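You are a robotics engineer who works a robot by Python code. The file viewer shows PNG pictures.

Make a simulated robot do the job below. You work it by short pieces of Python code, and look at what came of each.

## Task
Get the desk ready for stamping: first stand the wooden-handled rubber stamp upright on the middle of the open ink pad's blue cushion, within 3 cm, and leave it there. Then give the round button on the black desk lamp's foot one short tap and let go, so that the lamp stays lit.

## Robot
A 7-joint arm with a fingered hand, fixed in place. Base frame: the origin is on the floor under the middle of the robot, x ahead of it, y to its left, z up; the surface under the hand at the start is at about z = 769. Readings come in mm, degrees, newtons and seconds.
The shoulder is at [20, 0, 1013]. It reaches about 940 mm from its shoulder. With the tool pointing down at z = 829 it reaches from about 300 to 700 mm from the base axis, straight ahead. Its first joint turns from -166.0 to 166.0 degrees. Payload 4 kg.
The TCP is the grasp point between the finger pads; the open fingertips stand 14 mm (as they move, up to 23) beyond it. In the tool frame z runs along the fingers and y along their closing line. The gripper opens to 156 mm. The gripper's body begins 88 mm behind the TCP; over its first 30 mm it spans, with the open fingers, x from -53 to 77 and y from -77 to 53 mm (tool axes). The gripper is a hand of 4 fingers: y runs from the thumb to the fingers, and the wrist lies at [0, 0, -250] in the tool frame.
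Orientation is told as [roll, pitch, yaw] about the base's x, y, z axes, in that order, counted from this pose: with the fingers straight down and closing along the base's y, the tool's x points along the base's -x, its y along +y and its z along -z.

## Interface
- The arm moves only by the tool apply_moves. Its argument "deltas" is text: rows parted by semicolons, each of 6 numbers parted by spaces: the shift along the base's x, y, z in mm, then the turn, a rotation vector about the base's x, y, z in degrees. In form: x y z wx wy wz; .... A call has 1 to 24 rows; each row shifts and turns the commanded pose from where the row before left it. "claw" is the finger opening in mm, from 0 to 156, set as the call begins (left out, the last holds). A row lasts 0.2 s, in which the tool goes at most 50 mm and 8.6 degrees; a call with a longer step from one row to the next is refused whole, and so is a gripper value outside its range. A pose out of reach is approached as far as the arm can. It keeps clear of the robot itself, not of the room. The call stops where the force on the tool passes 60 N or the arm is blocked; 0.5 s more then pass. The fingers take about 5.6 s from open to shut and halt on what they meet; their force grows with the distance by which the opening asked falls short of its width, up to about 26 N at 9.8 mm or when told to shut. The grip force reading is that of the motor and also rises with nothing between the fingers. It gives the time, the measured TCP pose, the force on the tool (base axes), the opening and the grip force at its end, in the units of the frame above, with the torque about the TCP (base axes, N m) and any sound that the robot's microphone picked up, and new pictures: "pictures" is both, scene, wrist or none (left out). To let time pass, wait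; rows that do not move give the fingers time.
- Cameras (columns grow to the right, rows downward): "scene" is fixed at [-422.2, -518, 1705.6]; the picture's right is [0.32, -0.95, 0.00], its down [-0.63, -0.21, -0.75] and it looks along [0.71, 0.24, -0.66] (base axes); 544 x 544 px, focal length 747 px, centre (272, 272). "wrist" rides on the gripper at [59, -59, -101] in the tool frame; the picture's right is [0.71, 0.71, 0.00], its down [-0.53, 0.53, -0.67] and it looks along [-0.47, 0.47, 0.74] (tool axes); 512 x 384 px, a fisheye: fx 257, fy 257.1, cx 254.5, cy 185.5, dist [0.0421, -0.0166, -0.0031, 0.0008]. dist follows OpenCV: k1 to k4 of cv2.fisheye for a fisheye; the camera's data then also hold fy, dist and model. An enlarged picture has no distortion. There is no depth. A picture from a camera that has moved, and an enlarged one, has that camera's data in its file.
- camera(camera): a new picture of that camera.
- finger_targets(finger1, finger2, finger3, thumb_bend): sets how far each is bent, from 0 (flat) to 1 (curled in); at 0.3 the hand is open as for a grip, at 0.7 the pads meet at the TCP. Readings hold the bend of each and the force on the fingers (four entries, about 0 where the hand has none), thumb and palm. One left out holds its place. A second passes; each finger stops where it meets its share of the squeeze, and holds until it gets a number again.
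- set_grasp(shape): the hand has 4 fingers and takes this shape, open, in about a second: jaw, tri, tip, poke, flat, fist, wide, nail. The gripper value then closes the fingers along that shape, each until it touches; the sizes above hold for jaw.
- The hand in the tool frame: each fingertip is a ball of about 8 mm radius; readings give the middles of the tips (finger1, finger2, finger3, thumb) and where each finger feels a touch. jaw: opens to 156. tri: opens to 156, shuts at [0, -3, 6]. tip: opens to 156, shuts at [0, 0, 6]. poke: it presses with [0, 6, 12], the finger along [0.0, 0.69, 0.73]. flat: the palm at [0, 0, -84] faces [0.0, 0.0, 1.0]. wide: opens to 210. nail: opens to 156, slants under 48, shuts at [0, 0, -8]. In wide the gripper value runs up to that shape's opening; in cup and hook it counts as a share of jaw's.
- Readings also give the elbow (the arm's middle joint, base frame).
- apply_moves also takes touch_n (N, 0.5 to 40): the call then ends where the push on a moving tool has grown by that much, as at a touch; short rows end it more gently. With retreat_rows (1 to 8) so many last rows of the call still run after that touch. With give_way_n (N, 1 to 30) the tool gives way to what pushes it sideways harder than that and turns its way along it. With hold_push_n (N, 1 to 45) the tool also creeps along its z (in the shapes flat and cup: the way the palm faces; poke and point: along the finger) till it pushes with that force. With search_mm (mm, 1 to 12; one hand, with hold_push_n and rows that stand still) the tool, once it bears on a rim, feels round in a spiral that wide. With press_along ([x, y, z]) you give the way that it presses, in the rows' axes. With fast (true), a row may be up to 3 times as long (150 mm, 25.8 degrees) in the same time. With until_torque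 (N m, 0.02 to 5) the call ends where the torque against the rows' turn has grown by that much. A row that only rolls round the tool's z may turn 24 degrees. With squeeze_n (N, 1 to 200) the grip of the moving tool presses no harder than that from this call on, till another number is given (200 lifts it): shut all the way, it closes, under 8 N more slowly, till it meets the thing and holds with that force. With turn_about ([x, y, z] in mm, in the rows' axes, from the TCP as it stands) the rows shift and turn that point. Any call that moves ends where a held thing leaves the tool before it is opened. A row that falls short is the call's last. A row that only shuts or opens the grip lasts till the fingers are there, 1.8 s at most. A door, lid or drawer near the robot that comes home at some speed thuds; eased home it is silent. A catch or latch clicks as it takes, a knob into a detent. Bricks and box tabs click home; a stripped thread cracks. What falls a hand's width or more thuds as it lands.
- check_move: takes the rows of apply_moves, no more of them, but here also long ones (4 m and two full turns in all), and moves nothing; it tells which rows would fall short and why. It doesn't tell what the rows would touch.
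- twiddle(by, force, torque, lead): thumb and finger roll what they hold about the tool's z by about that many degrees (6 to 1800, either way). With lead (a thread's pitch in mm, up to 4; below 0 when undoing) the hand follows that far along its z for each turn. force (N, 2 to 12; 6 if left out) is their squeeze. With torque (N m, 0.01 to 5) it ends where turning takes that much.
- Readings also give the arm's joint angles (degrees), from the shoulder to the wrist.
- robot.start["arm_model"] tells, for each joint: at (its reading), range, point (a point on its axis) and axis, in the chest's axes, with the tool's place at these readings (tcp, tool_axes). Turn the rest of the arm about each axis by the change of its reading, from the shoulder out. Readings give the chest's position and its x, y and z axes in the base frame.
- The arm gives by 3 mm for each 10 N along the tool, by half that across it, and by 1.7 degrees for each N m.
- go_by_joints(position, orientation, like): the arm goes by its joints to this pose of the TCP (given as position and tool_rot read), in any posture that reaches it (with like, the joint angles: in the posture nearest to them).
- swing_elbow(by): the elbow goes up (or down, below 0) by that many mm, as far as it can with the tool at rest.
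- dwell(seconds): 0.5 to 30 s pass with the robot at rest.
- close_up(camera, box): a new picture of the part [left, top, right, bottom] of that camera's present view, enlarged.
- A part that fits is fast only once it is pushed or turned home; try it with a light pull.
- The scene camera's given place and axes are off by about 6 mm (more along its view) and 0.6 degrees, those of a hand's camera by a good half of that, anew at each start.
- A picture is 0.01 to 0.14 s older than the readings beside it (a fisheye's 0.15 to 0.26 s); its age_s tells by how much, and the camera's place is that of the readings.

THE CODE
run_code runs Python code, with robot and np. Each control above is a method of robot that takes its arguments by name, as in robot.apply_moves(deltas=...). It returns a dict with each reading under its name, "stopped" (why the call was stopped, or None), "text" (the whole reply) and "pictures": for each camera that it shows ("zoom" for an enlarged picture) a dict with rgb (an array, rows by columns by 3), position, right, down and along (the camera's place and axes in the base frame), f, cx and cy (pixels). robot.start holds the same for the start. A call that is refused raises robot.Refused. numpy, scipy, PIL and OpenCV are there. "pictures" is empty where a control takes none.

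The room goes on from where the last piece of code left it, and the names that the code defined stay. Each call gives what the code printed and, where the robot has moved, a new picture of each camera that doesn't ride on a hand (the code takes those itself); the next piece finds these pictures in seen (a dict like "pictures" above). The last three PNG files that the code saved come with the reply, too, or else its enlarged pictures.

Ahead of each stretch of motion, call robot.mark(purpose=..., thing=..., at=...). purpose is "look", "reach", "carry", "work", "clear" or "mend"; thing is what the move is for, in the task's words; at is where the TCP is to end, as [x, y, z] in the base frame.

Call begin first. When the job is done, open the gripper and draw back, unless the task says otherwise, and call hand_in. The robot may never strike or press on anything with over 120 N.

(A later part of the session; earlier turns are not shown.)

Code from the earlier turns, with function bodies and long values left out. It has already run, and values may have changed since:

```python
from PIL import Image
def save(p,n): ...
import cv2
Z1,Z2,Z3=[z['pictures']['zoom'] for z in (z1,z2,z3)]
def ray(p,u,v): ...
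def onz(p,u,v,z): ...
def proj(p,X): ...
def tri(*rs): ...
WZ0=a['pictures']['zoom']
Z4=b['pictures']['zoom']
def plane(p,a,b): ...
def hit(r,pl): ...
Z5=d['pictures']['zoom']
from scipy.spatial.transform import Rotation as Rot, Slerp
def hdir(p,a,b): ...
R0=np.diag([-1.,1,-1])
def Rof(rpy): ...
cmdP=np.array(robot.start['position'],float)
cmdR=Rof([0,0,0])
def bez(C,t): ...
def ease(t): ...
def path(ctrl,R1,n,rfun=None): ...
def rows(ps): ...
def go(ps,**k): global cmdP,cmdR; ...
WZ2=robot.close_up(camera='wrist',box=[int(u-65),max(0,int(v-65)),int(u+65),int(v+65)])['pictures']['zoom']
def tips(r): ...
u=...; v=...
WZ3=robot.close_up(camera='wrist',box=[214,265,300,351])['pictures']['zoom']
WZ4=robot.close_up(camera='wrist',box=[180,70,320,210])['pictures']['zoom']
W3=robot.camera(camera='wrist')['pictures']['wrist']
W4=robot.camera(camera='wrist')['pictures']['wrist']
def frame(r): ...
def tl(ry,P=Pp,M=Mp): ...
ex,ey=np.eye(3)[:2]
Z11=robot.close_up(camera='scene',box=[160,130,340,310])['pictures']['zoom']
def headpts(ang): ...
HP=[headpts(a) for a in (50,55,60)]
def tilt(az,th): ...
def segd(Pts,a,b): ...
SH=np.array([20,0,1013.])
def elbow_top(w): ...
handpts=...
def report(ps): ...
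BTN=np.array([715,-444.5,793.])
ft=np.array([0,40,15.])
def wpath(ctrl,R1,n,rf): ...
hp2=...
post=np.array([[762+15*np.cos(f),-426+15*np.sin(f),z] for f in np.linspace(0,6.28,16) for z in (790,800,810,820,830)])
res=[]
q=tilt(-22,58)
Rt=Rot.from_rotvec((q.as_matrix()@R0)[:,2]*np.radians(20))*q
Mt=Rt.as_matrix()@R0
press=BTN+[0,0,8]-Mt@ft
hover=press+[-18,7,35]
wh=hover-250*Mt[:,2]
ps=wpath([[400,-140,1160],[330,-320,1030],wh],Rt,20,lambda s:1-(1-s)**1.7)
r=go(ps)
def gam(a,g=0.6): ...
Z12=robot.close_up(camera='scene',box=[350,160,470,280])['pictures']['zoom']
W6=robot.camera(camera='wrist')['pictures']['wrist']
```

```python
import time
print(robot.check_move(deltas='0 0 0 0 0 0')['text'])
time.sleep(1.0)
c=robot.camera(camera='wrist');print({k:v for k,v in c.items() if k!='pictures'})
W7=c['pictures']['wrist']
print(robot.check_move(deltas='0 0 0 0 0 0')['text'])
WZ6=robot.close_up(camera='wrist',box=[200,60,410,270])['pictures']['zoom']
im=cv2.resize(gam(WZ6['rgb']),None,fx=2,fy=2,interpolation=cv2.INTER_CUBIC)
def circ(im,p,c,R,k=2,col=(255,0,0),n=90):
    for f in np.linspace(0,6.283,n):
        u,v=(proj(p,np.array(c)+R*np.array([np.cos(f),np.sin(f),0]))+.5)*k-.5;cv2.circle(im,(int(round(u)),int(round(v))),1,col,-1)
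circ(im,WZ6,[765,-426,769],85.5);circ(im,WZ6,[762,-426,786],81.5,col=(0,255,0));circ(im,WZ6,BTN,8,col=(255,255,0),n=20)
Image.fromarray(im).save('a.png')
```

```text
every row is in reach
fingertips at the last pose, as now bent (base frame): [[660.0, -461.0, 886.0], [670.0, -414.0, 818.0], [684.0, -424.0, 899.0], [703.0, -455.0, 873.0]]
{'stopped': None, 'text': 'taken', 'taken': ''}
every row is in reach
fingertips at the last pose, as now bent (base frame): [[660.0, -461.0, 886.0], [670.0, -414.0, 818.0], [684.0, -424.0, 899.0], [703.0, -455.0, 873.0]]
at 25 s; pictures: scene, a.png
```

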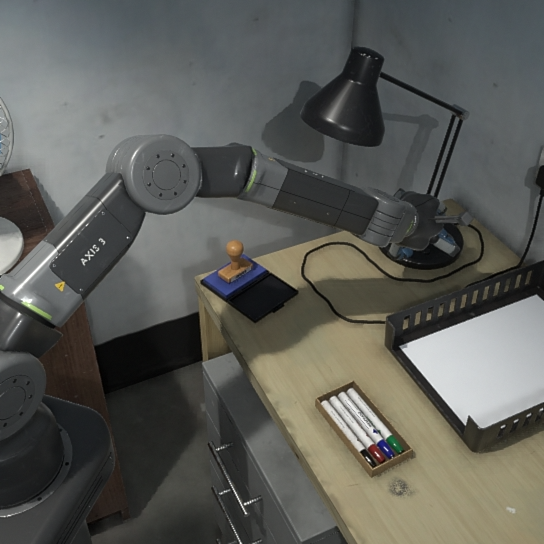

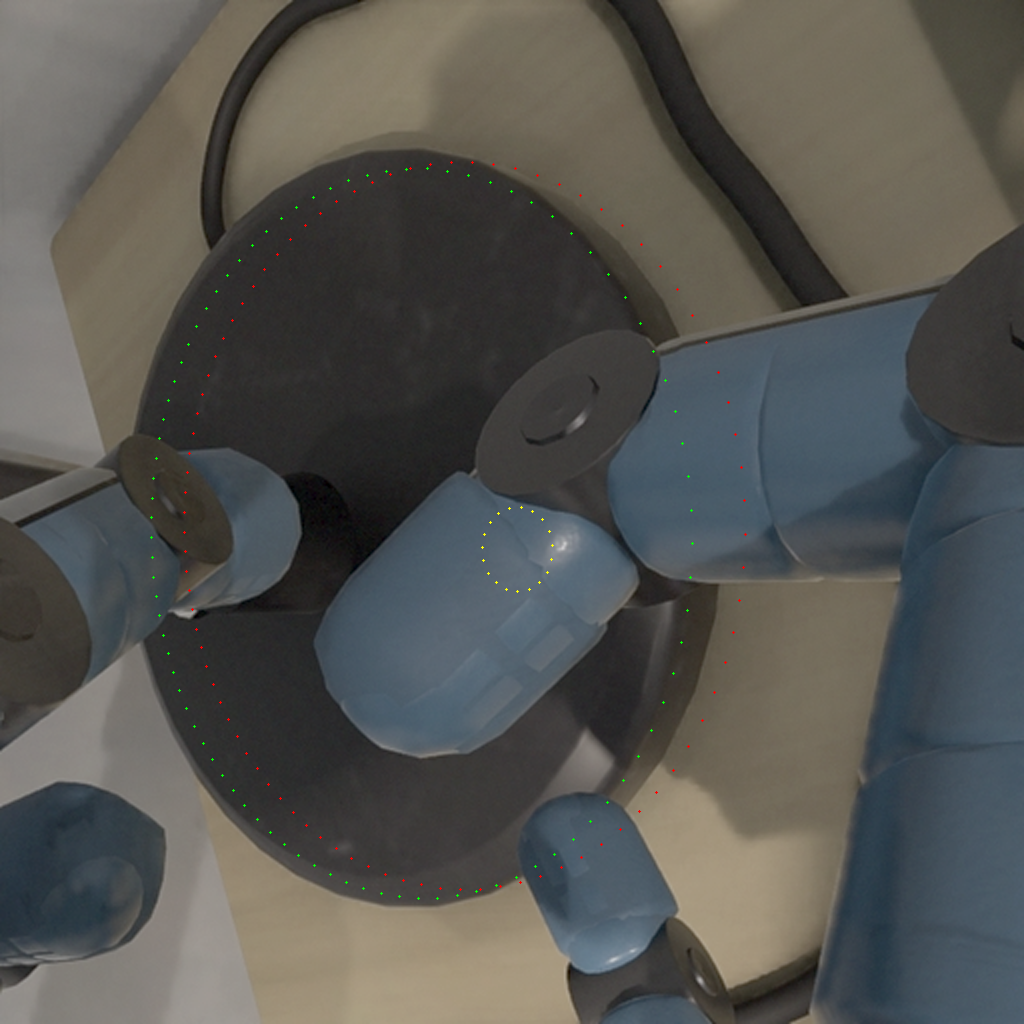

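```python
from scipy.optimize import least_squares
def adj(p,e):
    A=np.array([p['right'],p['down'],p['along']]).T
    A2=A@Rot.from_rotvec(np.radians(e[3:6])).as_matrix()
    q=dict(p);q['position']=p['position']+A@e[:3];q['right'],q['down'],q['along']=A2.T;return q
# points: name -> (init, prior sigma)
pts=dict(k1=([295.3,-516.2,829.5],[1,1,1.5]),k2=([542.0,-120.6,843.3],[1,1,1.5]),
 c0=([575,-171,783],[50,50,1]),c1=([486,-125,783],[50,50,1]),c2=([514,-68,783],[50,50,1]),c3=([605,-114,783],[50,50,1]),
 btn=([715,-445,793],[50,50,50]),dc=([960,-480,769],[99,99,1]))
obs=[('k1',Z1,'s',(300,187),3),('k1',WZ2,1,(256,323),2),('k1',WZ4,2,(262,381),3),
 ('k2',Z11,'s',(227,358),2),('k2',W4,4,(250,120.5),.7),
 ('c0',Z2,'s',(347,157),3),('c1',Z2,'s',(165,273),3),('c2',Z2,'s',(61,198),3),('c3',Z2,'s',(243,86),3),
 ('c0',WZ0,0,(170,343),3),('c1',WZ0,0,(404,274),3),('c2',WZ0,0,(441,399),3),('c3',WZ0,0,(226,456),3),
 ('c3',W3,3,(176,90.5),1.2),('c0',W3,3,(226.5,31),1.2),
 ('btn',Z5,'s',(281,433),3),('btn',WZ3,1,(230,215),2),
 ('dc',Z3,'s',(441,46),4),('dc',WZ6,5,(25,122),1.5),('dc',WZ3,1,(125,331),3)]
names=list(pts)
# foot outlines: top edge (silhouette) and bottom edge
top_s=[(38,245),(70,172),(130,135),(235,115),(400,153),(480,208),(508,262)]
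bot_s=[(75,355),(170,410),(290,435),(400,420),(470,380)]
top_w=[(u/2,v/2) for u,v in [(142,420),(172,320),(220,240),(290,180),(400,150),(148,660),(190,775),(250,845),(340,896),(420,907)]]
bot_w=[(u/2,v/2) for u,v in [(718,600),(705,680),(668,765),(676,332),(620,258)]]
def res(x):
    es,ew=x[:6],x[6:12];dp=x[12:30].reshape(6,3);X=x[30:30+3*len(names)].reshape(-1,3);cx,cy,Rb,Rtp,h,z0=x[-6:]
    def cam(p,k):
        if k=='s':return adj(p,es)
        q=adj(p,ew);q['position']=q['position']+dp[k];return q
    o=list(es/[4,4,7,.4,.4,.4])+list(ew/[2.5,2.5,3.5,.25,.25,.25])+list(dp.ravel()/.8)
    for i,n in enumerate(names):o+=list((X[i]-pts[n][0])/pts[n][1])
    for n,p,k,uv,s in obs:o+=list((proj(cam(p,k),X[names.index(n)])-uv)/s)
    for L,p,k,z,R in [(top_s,Z3,'s',h,Rtp),(bot_s,Z3,'s',z0,Rb),(top_w,WZ6,5,h,Rtp),(bot_w,WZ6,5,z0,Rb)]:
        c=cam(p,k)
        for q in L:P=onz(c,*q,z);o.append((np.hypot(P[0]-cx,P[1]-cy)-R)/1.)
    o+=[(z0-769)/1.,(Rb-Rtp-1.5)/1.5]
    return np.array(o)
x0=np.r_[np.zeros(30),np.ravel([pts[n][0] for n in names]),765,-426,85,84,788,769]
s=least_squares(res,x0);cov=np.linalg.inv(s.jac.T@s.jac);sd=np.sqrt(np.diag(cov))
print(s.cost,len(s.fun),s.x[:12],s.x[-6:]);i=30+3*names.index('btn');print('btn',s.x[i:i+3],sd[i:i+3]);print(np.abs(s.fun).max())
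ES,EW=s.x[:6],s.x[6:12]
for z in (791,793,795):print(onz(adj(Z5,ES),281,433,z))
Pp,Mp=frame(r)
print('f2 DIP',hit(tl(ray(adj(W6,EW),715/2,529/2),Pp,Mp),(8*ex,ex)),'tip px',proj(adj(W6,EW),tips(r)[1])*2)
```

```text
22.414298709758018 123 [-1.98  3.14  5.7   0.08 -0.03 -0.4   1.31  1.32  7.61 -0.19  0.43 -0.18] [ 765.42 -421.99   84.13   84.14  782.95  769.39]
btn [ 714.25 -441.52  793.54] [4.04 1.02 2.68]
2.17499497268253
[ 717.21 -441.13  791.  ]
[ 714.71 -441.3   793.  ]
[ 712.2  -441.46  795.  ]
f2 DIP [  8.    83.86 -24.38] tip px [663.97 473.69]
at 25 s; pictures: none, as the robot has not moved
```

```python
for z in (784,786,788,790):print('post base',onz(adj(Z5,ES),232.5,267,z))
r=robot.dwell(seconds=1.0);print(r['text']);print(tips(r))
```

```text
post base [ 776.51 -421.47  784.  ]
post base [ 773.9  -421.67  786.  ]
post base [ 771.28 -421.88  788.  ]
post base [ 768.67 -422.08  790.  ]
clock: 25.7
position: [698.8, -451.7, 875.0]
tool_rot: [-56.4, -16.7, 57.0]
force: [-0.3, -0.1, 0.4]
mean force: [0.09, -0.16, 0.12]
wrist_torque: [0.0, -0.03, 0.0]
gripper_width: 29.8
finger_force: 0.1
shape: fingers
bend: [0.77, 0.33, 0.77, 0.89]
finger forces: [0.0, 0.0, 0.0, 0.0, 0.0, 0.0]
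fingertips: [[23.7, -0.3, -31.4], [-0.1, 79.6, -2.2], [-23.3, 0.1, -32.0], [0.9, -1.1, 5.9]]
joint angles: [18.5, 58.0, -32.9, 70.3, -71.3, -27.8, -73.7]
elbow: [289.7, -110.8, 1157.8]
chest position: [0.6, 0.2, 1013.7]
chest axes: [[1.0, 0.0, 0.0], [0.0, 1.0, 0.0], [0.0, 0.0, 1.0]]
[[ 661.88 -460.83  885.07]
 [ 670.56 -410.95  812.69]
 [ 685.8  -422.68  898.58]
 [ 703.33 -454.86  872.49]]
at 26 s; pictures: scene
```

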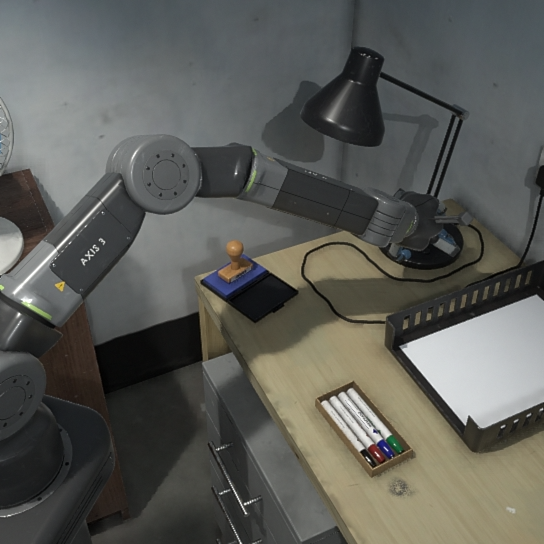

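```python
ft=np.array([0,83,-1.]);dip=np.array([0,87,-23.])
BTN=np.array([715.5,-442,793.])
pl=plane(adj(W6,EW),(0,132),(200,155))
A=hit(ray(adj(Z4,ES),357,470),pl);B=hit(ray(adj(Z4,ES),440,208),pl);print(A,B)
n=np.array([.6,.8,0]);rods=np.array([A+s_*(B-A)+k*n for s_ in np.linspace(0,1,50) for k in (-13,13)]+[A+k*n+[-8,6,0] for k in (-18,18)]+[A-18*n])
post=np.array([[766+15*np.cos(f),-423+15*np.sin(f),z] for f in np.linspace(0,6.28,16) for z in (790,800,810,820)])
hp3=np.vstack([hp2,[[23,0,-31],[-23,0,-31],[-56,0,-33]]])
res_=[]
for az in range(-46,0,3):
  for th in range(46,72,3):
    for ro in range(0,61,5):
        q=tilt(az,th);q=Rot.from_rotvec((q.as_matrix()@R0)[:,2]*np.radians(ro))*q;M=q.as_matrix()@R0
        p=BTN+[0,0,8]-M@ft;w=p-250*M[:,2];re=np.linalg.norm(w-SH)
        if re>665: continue
        H=p+hp3@M.T;w2=w+[0,0,15];e=elbow_top(w2)
        hd=min(min(np.linalg.norm(h-w2,axis=1).min()-60,segd(h,w2,e)-45) for h,_ in HP)
        rod=min(np.linalg.norm(np.vstack([rods,HP[1][1],post])-x,axis=1).min() for x in H)-12
        dm=(M@(dip-ft))[2];ang=np.degrees((q*cmdR.inv()).magnitude())
        if hd>45 and rod>20 and dm>7: res_.append((ang,az,th,ro,re,hd,rod,dm,H[:,2].min()-9-793))
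for x in sorted(res_)[:12]:print(np.round(x))
```

```text
[ 774.7  -424.05  817.97] [ 806.13 -447.65 1037.15]
[ 15. -22.  61.  35. 657.  64.  21.   8.  46.]
[ 17. -25.  61.  35. 652.  59.  22.   8.  46.]
[ 19. -19.  61.  40. 662.  77.  25.   8.  38.]
[ 19. -28.  61.  35. 647.  54.  23.   8.  46.]
[ 20. -22.  61.  40. 657.  71.  26.   8.  38.]
[ 21. -31.  61.  35. 643.  49.  23.   8.  46.]
[ 22. -25.  58.  40. 660.  56.  24.   9.  40.]
[ 22. -25.  61.  40. 651.  66.  27.   8.  38.]
[ 23. -16.  64.  45. 662.  95.  34.   7.  28.]
[ 24. -34.  61.  35. 640.  46.  24.   8.  46.]
[ 24. -28.  58.  40. 655.  51.  25.   9.  40.]
[ 24. -28.  61.  40. 646.  60.  29.   8.  38.]
at 26 s; pictures: none, as the robot has not moved
```

```python
q=tilt(-25,61);Rt=Rot.from_rotvec((q.as_matrix()@R0)[:,2]*np.radians(40))*q;Mt=Rt.as_matrix()@R0
robot.mark(purpose='reach',thing="round button on the desk lamp's foot",at=[float(x) for x in (BTN+[0,0,8+16]-Mt@ft).round()])
r=robot.finger_targets(finger2=0.3);print(r['bend'],r['fingertips'])
ft=np.array(r['fingertips'][1])
assert 76<ft[1]<92
hover=BTN+[0,0,8+16]-Mt@ft
ps=path([cmdP+[15,-35,3],hover],Rt,7)
for p,q in ps:
    M=q.as_matrix()@R0;H=p+hp3@M.T;cl=min(np.linalg.norm(np.vstack([rods,HP[1][1],post])-x,axis=1).min() for x in H)-12
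    print(p+M@ft,round(cl));assert cl>15 and (p+M@ft)[2]>809
ck=robot.check_move(deltas=rows(ps+[(hover-[0,0,28],Rt)]))['text'];print(ck);assert 'every row' in ck
r=go(ps);print(tips(r))
W8=robot.camera(camera='wrist')['pictures']['wrist']
Image.fromarray(gam(W8['rgb'])).resize((1024,768),Image.LANCZOS).save('w1.png')
u,v=proj(W8,BTN)
WZ7=robot.close_up(camera='wrist',box=[int(u-50),int(v-50),int(u+50),int(v+50)])['pictures']['zoom'];Image.fromarray(gam(WZ7['rgb'],.5)).save('b.png')
```

```text
[0.77, 0.37, 0.77, 0.89] [[23.7, -0.3, -31.4], [-0.5, 71.4, 4.4], [-23.3, 0.1, -32.0], [0.9, -1.1, 5.9]]
Traceback (most recent call last):
  File "code25", line 6, in <module>
    assert 76<ft[1]<92
           ^^^^^^^^^^^
AssertionError
at 27 s; pictures: scene
```

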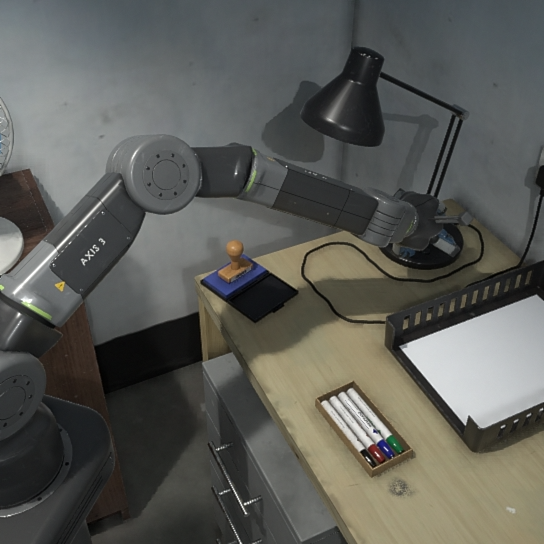

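```python
ft=np.array([0,86,6.])
hover=BTN+[0,0,8+16]-Mt@ft
ps=path([cmdP+[10,-30,8],hover],Rt,8)
for p,q in ps:
    M=q.as_matrix()@R0;H=p+hp3@M.T;cl=min(np.linalg.norm(np.vstack([rods,HP[1][1],post])-x,axis=1).min() for x in H)-12
    print(p+M@ft,round(cl));assert cl>15 and (p+M@ft)[2]>803
ck=robot.check_move(deltas=rows(ps+[(hover-[0,0,28],Rt)]))['text'];print(ck);assert 'every row' in ck
robot.mark(purpose='reach',thing="round button on the desk lamp's foot",at=[float(x) for x in hover.round()])
r=go(ps);print(tips(r))
W8=robot.camera(camera='wrist')['pictures']['wrist']
Image.fromarray(gam(W8['rgb'])).resize((1024,768),Image.LANCZOS).save('w1.png')
u,v=proj(W8,BTN)
WZ7=robot.close_up(camera='wrist',box=[int(u-50),int(v-50),int(u+50),int(v+50)])['pictures']['zoom'];Image.fromarray(gam(WZ7['rgb'],.5)).save('b.png')
```

```text
[ 677.33 -413.36  805.52] 46
[ 681.9  -416.57  807.74] 46
[ 687.79 -420.81  810.35] 45
[ 694.43 -425.74  812.89] 40
[ 701.21 -430.9   814.95] 37
[ 707.45 -435.73  816.28] 35
[ 712.44 -439.62  816.87] 35
[ 715.5 -442.   817. ] 36
every row is in reach
fingertips at the last pose, as now bent (base frame): [[676.0, -504.0, 852.0], [714.0, -451.0, 799.0], [704.0, -478.0, 878.0], [720.0, -506.0, 847.0]]
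clock: 29.4
position: [715.2, -503.2, 876.5]
tool_rot: [-54.2, -34.2, 42.9]
force: [-0.2, -0.2, -1.0]
wrist_torque: [0.05, 0.01, 0.0]
gripper_width: 29.8
finger_force: 0.1
shape: fingers
bend: [0.77, 0.32, 0.77, 0.89]
finger forces: [0.1, 0.1, 0.0, 0.0, 0.0, 0.0]
fingertips: [[23.7, -0.3, -31.4], [-0.4, 82.1, 7.1], [-23.3, 0.1, -32.0], [0.9, -1.1, 5.9]]
joint angles: [25.2, 65.1, -30.0, 56.2, -75.8, -24.9, -46.7]
elbow: [288.7, -146.4, 1119.8]
joints allow a turn about the tool's z of: [220.0, -180.0]
chest position: [0.6, 0.2, 1013.7]
chest axes: [[1.0, 0.0, 0.0], [0.0, 1.0, 0.0], [0.0, 0.0, 1.0]]
[[ 675.96 -505.14  878.57]
 [ 715.8  -444.95  818.22]
 [ 703.94 -478.16  905.01]
 [ 719.4  -506.7   873.88]]
at 29 s; pictures: scene, w1.png, b.png
```

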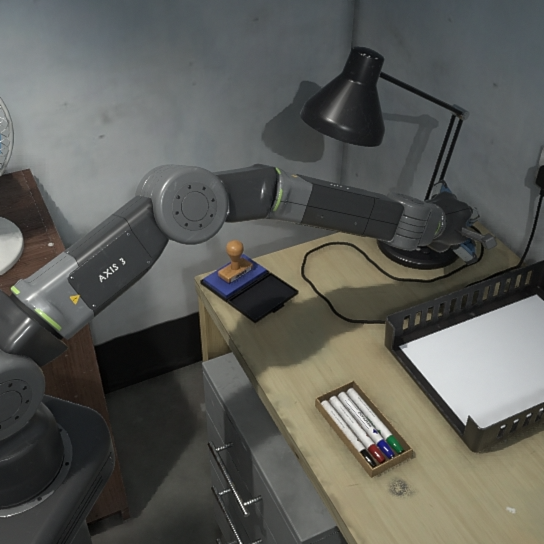

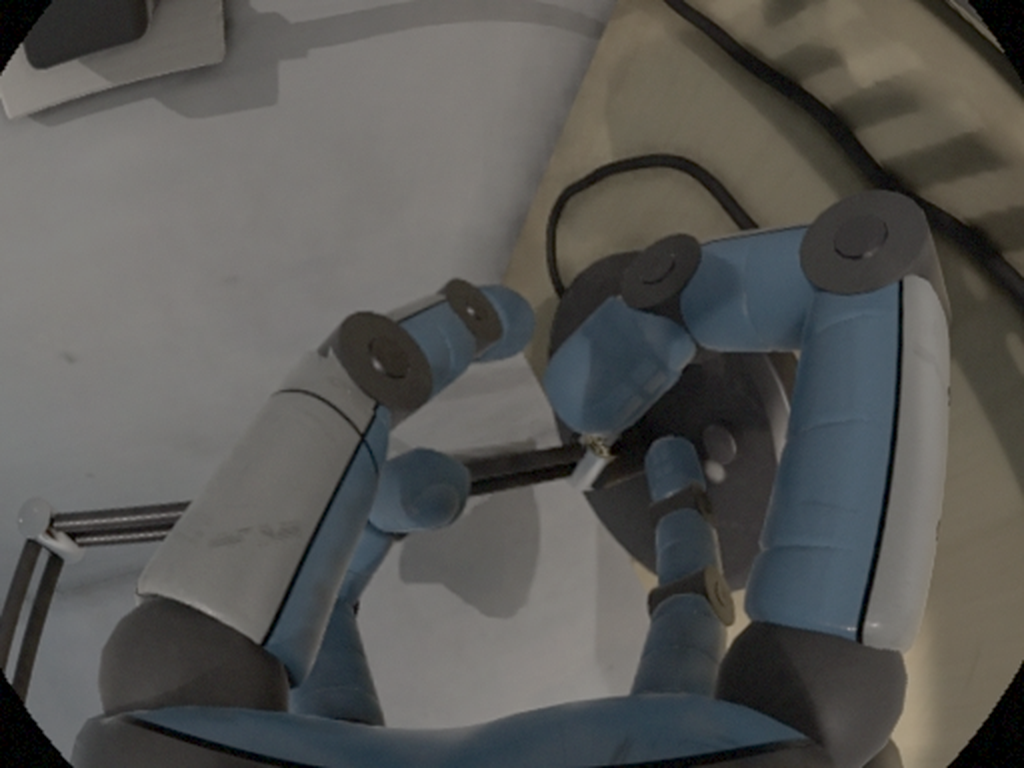

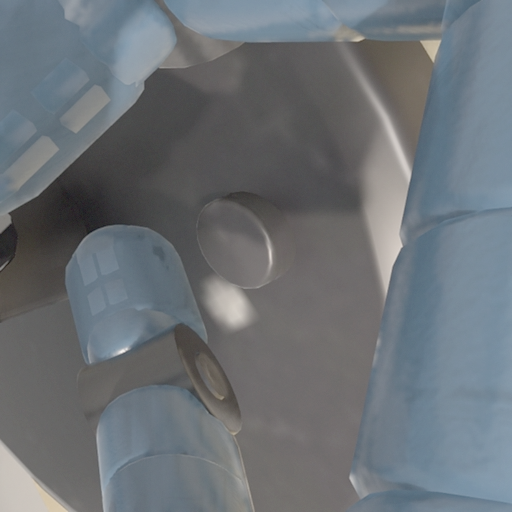

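```python
print('raw',tri(ray(WZ7,235,242),ray(Z5,281,433)))
print('adj',tri(ray(adj(WZ7,EW),235,242),ray(adj(Z5,ES),281,433),ray(adj(WZ3,EW),230,215)))
T=tips(r)[1]
for nm,c in (('raw',WZ7),('adj',adj(WZ7,EW))):
    print(nm,'tip px',proj(c,T),'below',[proj(c,[T[0],T[1],z]) for z in (801,797,793)],[onz(c,235,242,z) for z in (791,794,797)])
o,d1=ray(WZ7,218,199);_,d2=ray(WZ7,253,288);print('dist by size',16.3/np.arccos(d1@d2),np.linalg.norm(o-BTN))
```

```text
raw (array([ 710.51, -445.77,  796.96]), [0.2457216082676921, 0.245721608267461])
adj (array([ 714.68, -441.49,  792.84]), [0.2709051052240152, 0.2455218224762897, 0.10520633279571878])
raw tip px [121.46 275.69] below [array([194.53, 241.89]), array([210.7 , 234.41]), array([226.58, 227.06])] [array([ 715.58, -441.3 ,  791.  ]), array([ 713.17, -443.43,  794.  ]), array([ 710.76, -445.57,  797.  ])]
adj tip px [119.25 273.11] below [array([194.88, 238.1 ]), array([211.57, 230.38]), array([227.96, 222.79])] [array([ 715.85, -440.47,  791.  ]), array([ 713.49, -442.59,  794.  ]), array([ 711.12, -444.72,  797.  ])]
dist by size 205.66831085142348 205.48501161885258
at 29 s; pictures: none, as the robot has not moved
```

```python
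robot.mark(purpose='work',thing="round button on the desk lamp's foot",at=[714,-502,856])
r=robot.apply_moves(deltas='-0.5 0.8 -4.8 0 0 0; -0.5 0.8 -4.8 0 0 0; 0 0 -4.5 0 0 0; 0 0 -4 0 0 0; 0 0 -4 0 0 0; 0 0 -4 0 0 0; 0 0 -4 0 0 0; 0 0 16 0 0 0; 0 0 10 0 0 0',touch_n=5,retreat_rows=2)
print(r['text']);print(tips(r))
cmdP=np.array(r['position'],float)
W9=robot.camera(camera='wrist')['pictures']['wrist']
Image.fromarray(W9['rgb']).resize((1024,768),Image.LANCZOS).save('w1.png')
```

```text
clock: 32.1
position: [715.2, -501.4, 885.4]
tool_rot: [-54.2, -34.3, 43.0]
force: [-0.6, 0.0, 0.3]
wrist_torque: [0.0, -0.04, 0.01]
gripper_width: 29.8
finger_force: 0.0
shape: fingers
bend: [0.77, 0.29, 0.77, 0.89]
finger forces: [0.1, 0.0, 0.1, 0.0, 0.0, 0.1]
fingertips: [[23.7, -0.3, -31.4], [1.1, 86.4, 6.1], [-23.3, 0.1, -32.0], [0.9, -1.1, 5.9]]
joint angles: [24.7, 64.1, -30.4, 56.8, -77.0, -25.0, -45.6]
elbow: [290.1, -144.0, 1128.2]
joints allow a turn about the tool's z of: [220.0, -180.0]
a touch in row 7; it went on from row 8
chest position: [0.6, 0.2, 1013.7]
chest axes: [[1.0, 0.0, 0.0], [0.0, 1.0, 0.0], [0.0, 0.0, 1.0]]
heard: click
[[ 675.96 -503.41  887.42]
 [ 713.79 -440.37  823.94]
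 [ 703.86 -476.41  913.93]
 [ 719.41 -504.89  882.78]]
at 32 s; pictures: scene, w1.png
```

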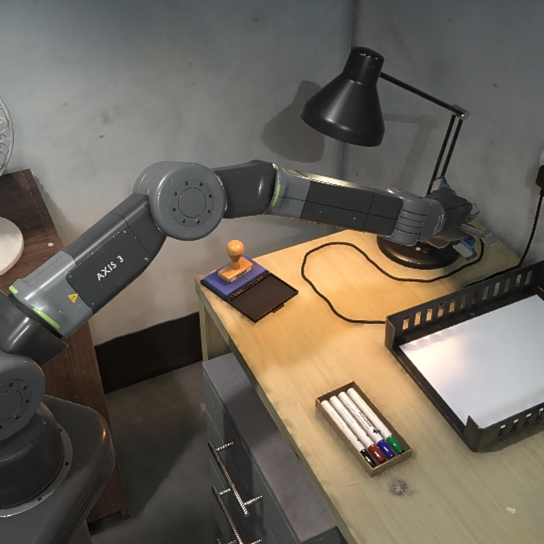

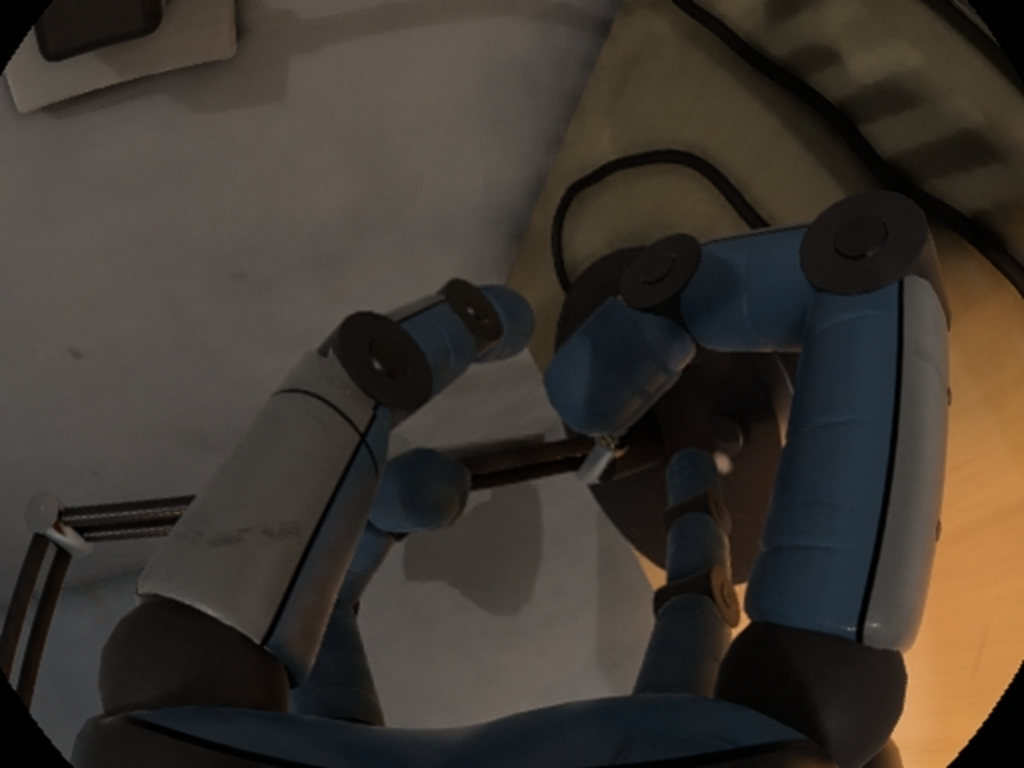

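```python
end=np.array([555,-440,940.])
ps=path([[640,-475,895],end],cmdR,8)
report(ps)
ck=robot.check_move(deltas=rows(ps))['text'];print(ck);assert 'every row' in ck
robot.mark(purpose='clear',thing='black desk lamp',at=[float(x) for x in end])
r=go(ps)
r=robot.set_grasp(shape='jaw');print(r['text'])
F1=robot.close_up(camera='scene',box=[190,220,310,340])['pictures']['zoom'];save(F1,'a.png')
F2=robot.close_up(camera='scene',box=[280,30,500,250])['pictures']['zoom'];Image.fromarray(np.hstack([Z4['rgb'],F2['rgb']])).save('b.png')
```

```text
[ 703. -497.  887.] w [ 505. -405. 1008.] reach 632 head [59. 58. 61.] rod 35 stamp 329 low 819
[ 683. -490.  891.] w [ 485. -398. 1012.] reach 612 head [64. 61. 62.] rod 55 stamp 314 low 822
[ 659. -481.  897.] w [ 461. -389. 1018.] reach 588 head [72. 66. 65.] rod 77 stamp 296 low 829
[ 633. -471.  906.] w [ 434. -379. 1027.] reach 561 head [83. 74. 70.] rod 103 stamp 278 low 837
[ 607. -461.  916.] w [ 409. -368. 1037.] reach 536 head [92. 84. 76.] rod 130 stamp 262 low 847
[ 584. -452.  926.] w [ 386. -359. 1047.] reach 514 head [95. 91. 84.] rod 155 stamp 249 low 857
[ 566. -444.  934.] w [ 368. -352. 1056.] reach 497 head [97. 93. 90.] rod 175 stamp 241 low 866
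[ 555. -440.  940.] w [ 357. -348. 1061.] reach 486 head [98. 94. 91.] rod 188 stamp 236 low 871
every row is in reach
fingertips at the last pose, as now bent (base frame): [[515.0, -441.0, 943.0], [553.0, -378.0, 879.0], [543.0, -415.0, 969.0], [559.0, -443.0, 939.0]]
clock: 34.2
position: [553.1, -438.9, 941.4]
tool_rot: [-54.2, -34.3, 43.0]
force: [-0.1, -0.2, 0.5]
wrist_torque: [-0.01, 0.0, 0.0]
gripper_width: 29.8
finger_force: 0.0
shape: fingers
bend: [0.77, 0.3, 0.77, 0.89]
finger forces: [0.1, 0.0, 0.1, 0.0, 0.1, 0.0]
fingertips: [[23.7, -0.3, -31.4], [0.2, 85.9, 5.7], [-23.3, 0.1, -32.0], [0.9, -1.1, 5.9]]
joint angles: [17.0, 33.5, -35.7, 104.0, -59.3, -34.0, -78.8]
elbow: [211.5, -81.4, 1266.3]
joints allow a turn about the tool's z of: [360.0, -160.0]
chest position: [0.6, 0.2, 1013.7]
chest axes: [[1.0, 0.0, 0.0], [0.0, 1.0, 0.0], [0.0, 0.0, 1.0]]
clock: 35.1
position: [553.2, -439.1, 941.3]
tool_rot: [-54.2, -34.3, 43.0]
force: [0.4, -0.3, -0.4]
wrist_torque: [-0.03, 0.02, -0.02]
gripper_width: 152.0
finger_force: 0.0
shape: jaw
bend: [0.31, 0.3, 0.31, 0.31]
finger forces: [0.0, 0.0, 0.1, 0.0, 0.1, 0.0]
fingertips: [[84.0, -0.7, 5.8], [0.2, 85.9, 5.7], [-83.8, 0.5, 7.2], [-0.2, -80.6, 7.8]]
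joint angles: [17.1, 33.5, -35.7, 104.0, -59.4, -34.0, -78.7]
elbow: [211.5, -81.4, 1266.3]
chest position: [0.6, 0.2, 1013.7]
chest axes: [[1.0, 0.0, 0.0], [0.0, 1.0, 0.0], [0.0, 0.0, 1.0]]
at 35 s; pictures: scene, a.png, b.png
```

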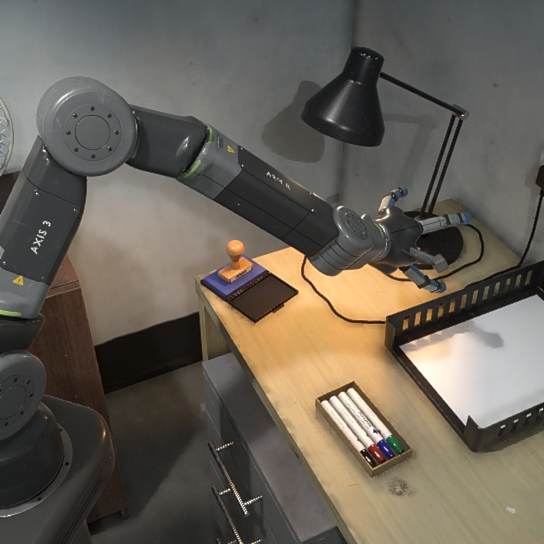

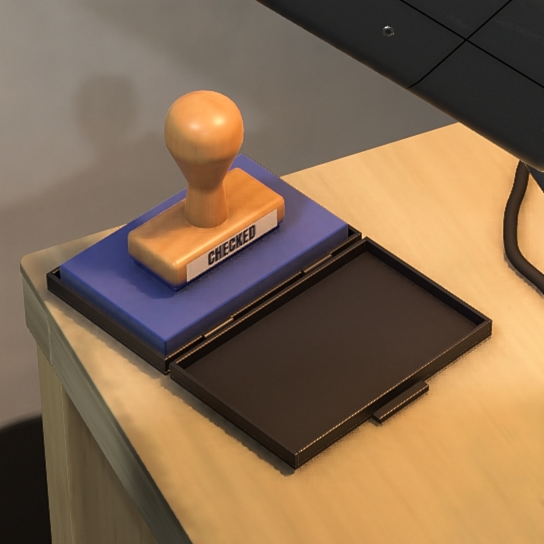

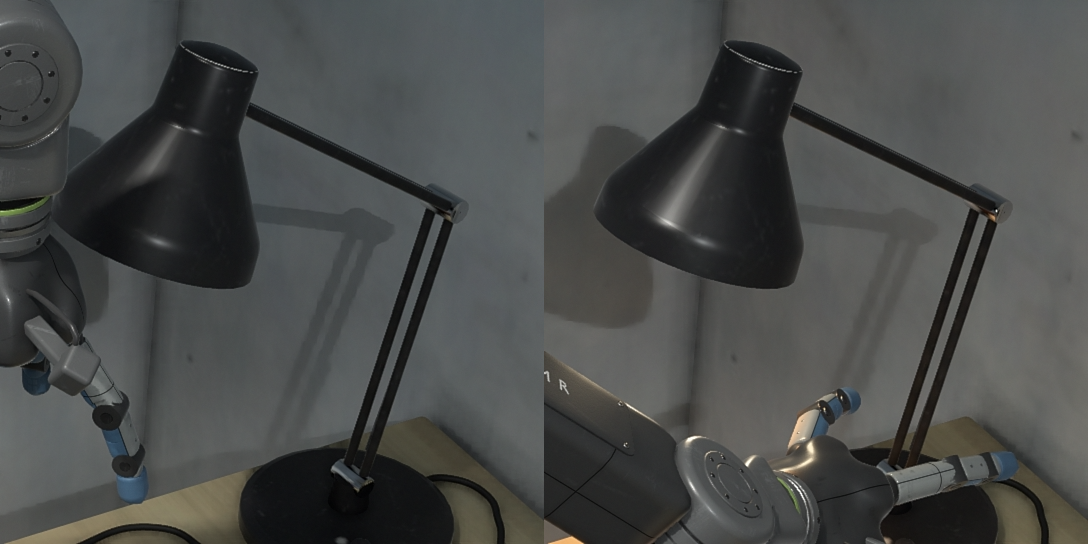

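```python
P=np.array([onz(F1,*q,797.5) for q in [(127,232),(238,167),(285,199),(176,264)]]).mean(0)
C=np.array([onz(F1,*q,783) for q in [(61,266),(243,154),(347,225),(165,341)]]).mean(0)
print(P,C,np.linalg.norm((P-C)[:2]),onz(F1,204,130,843.5))
```

```text
[ 547.49 -120.25  797.5 ] [ 545.17 -119.81  783.  ] 2.364461003264501 [ 546.52 -120.93  843.5 ]
at 35 s; pictures: none, as the robot has not moved
```

Request:
hand_in()

```text
Handed in.
```

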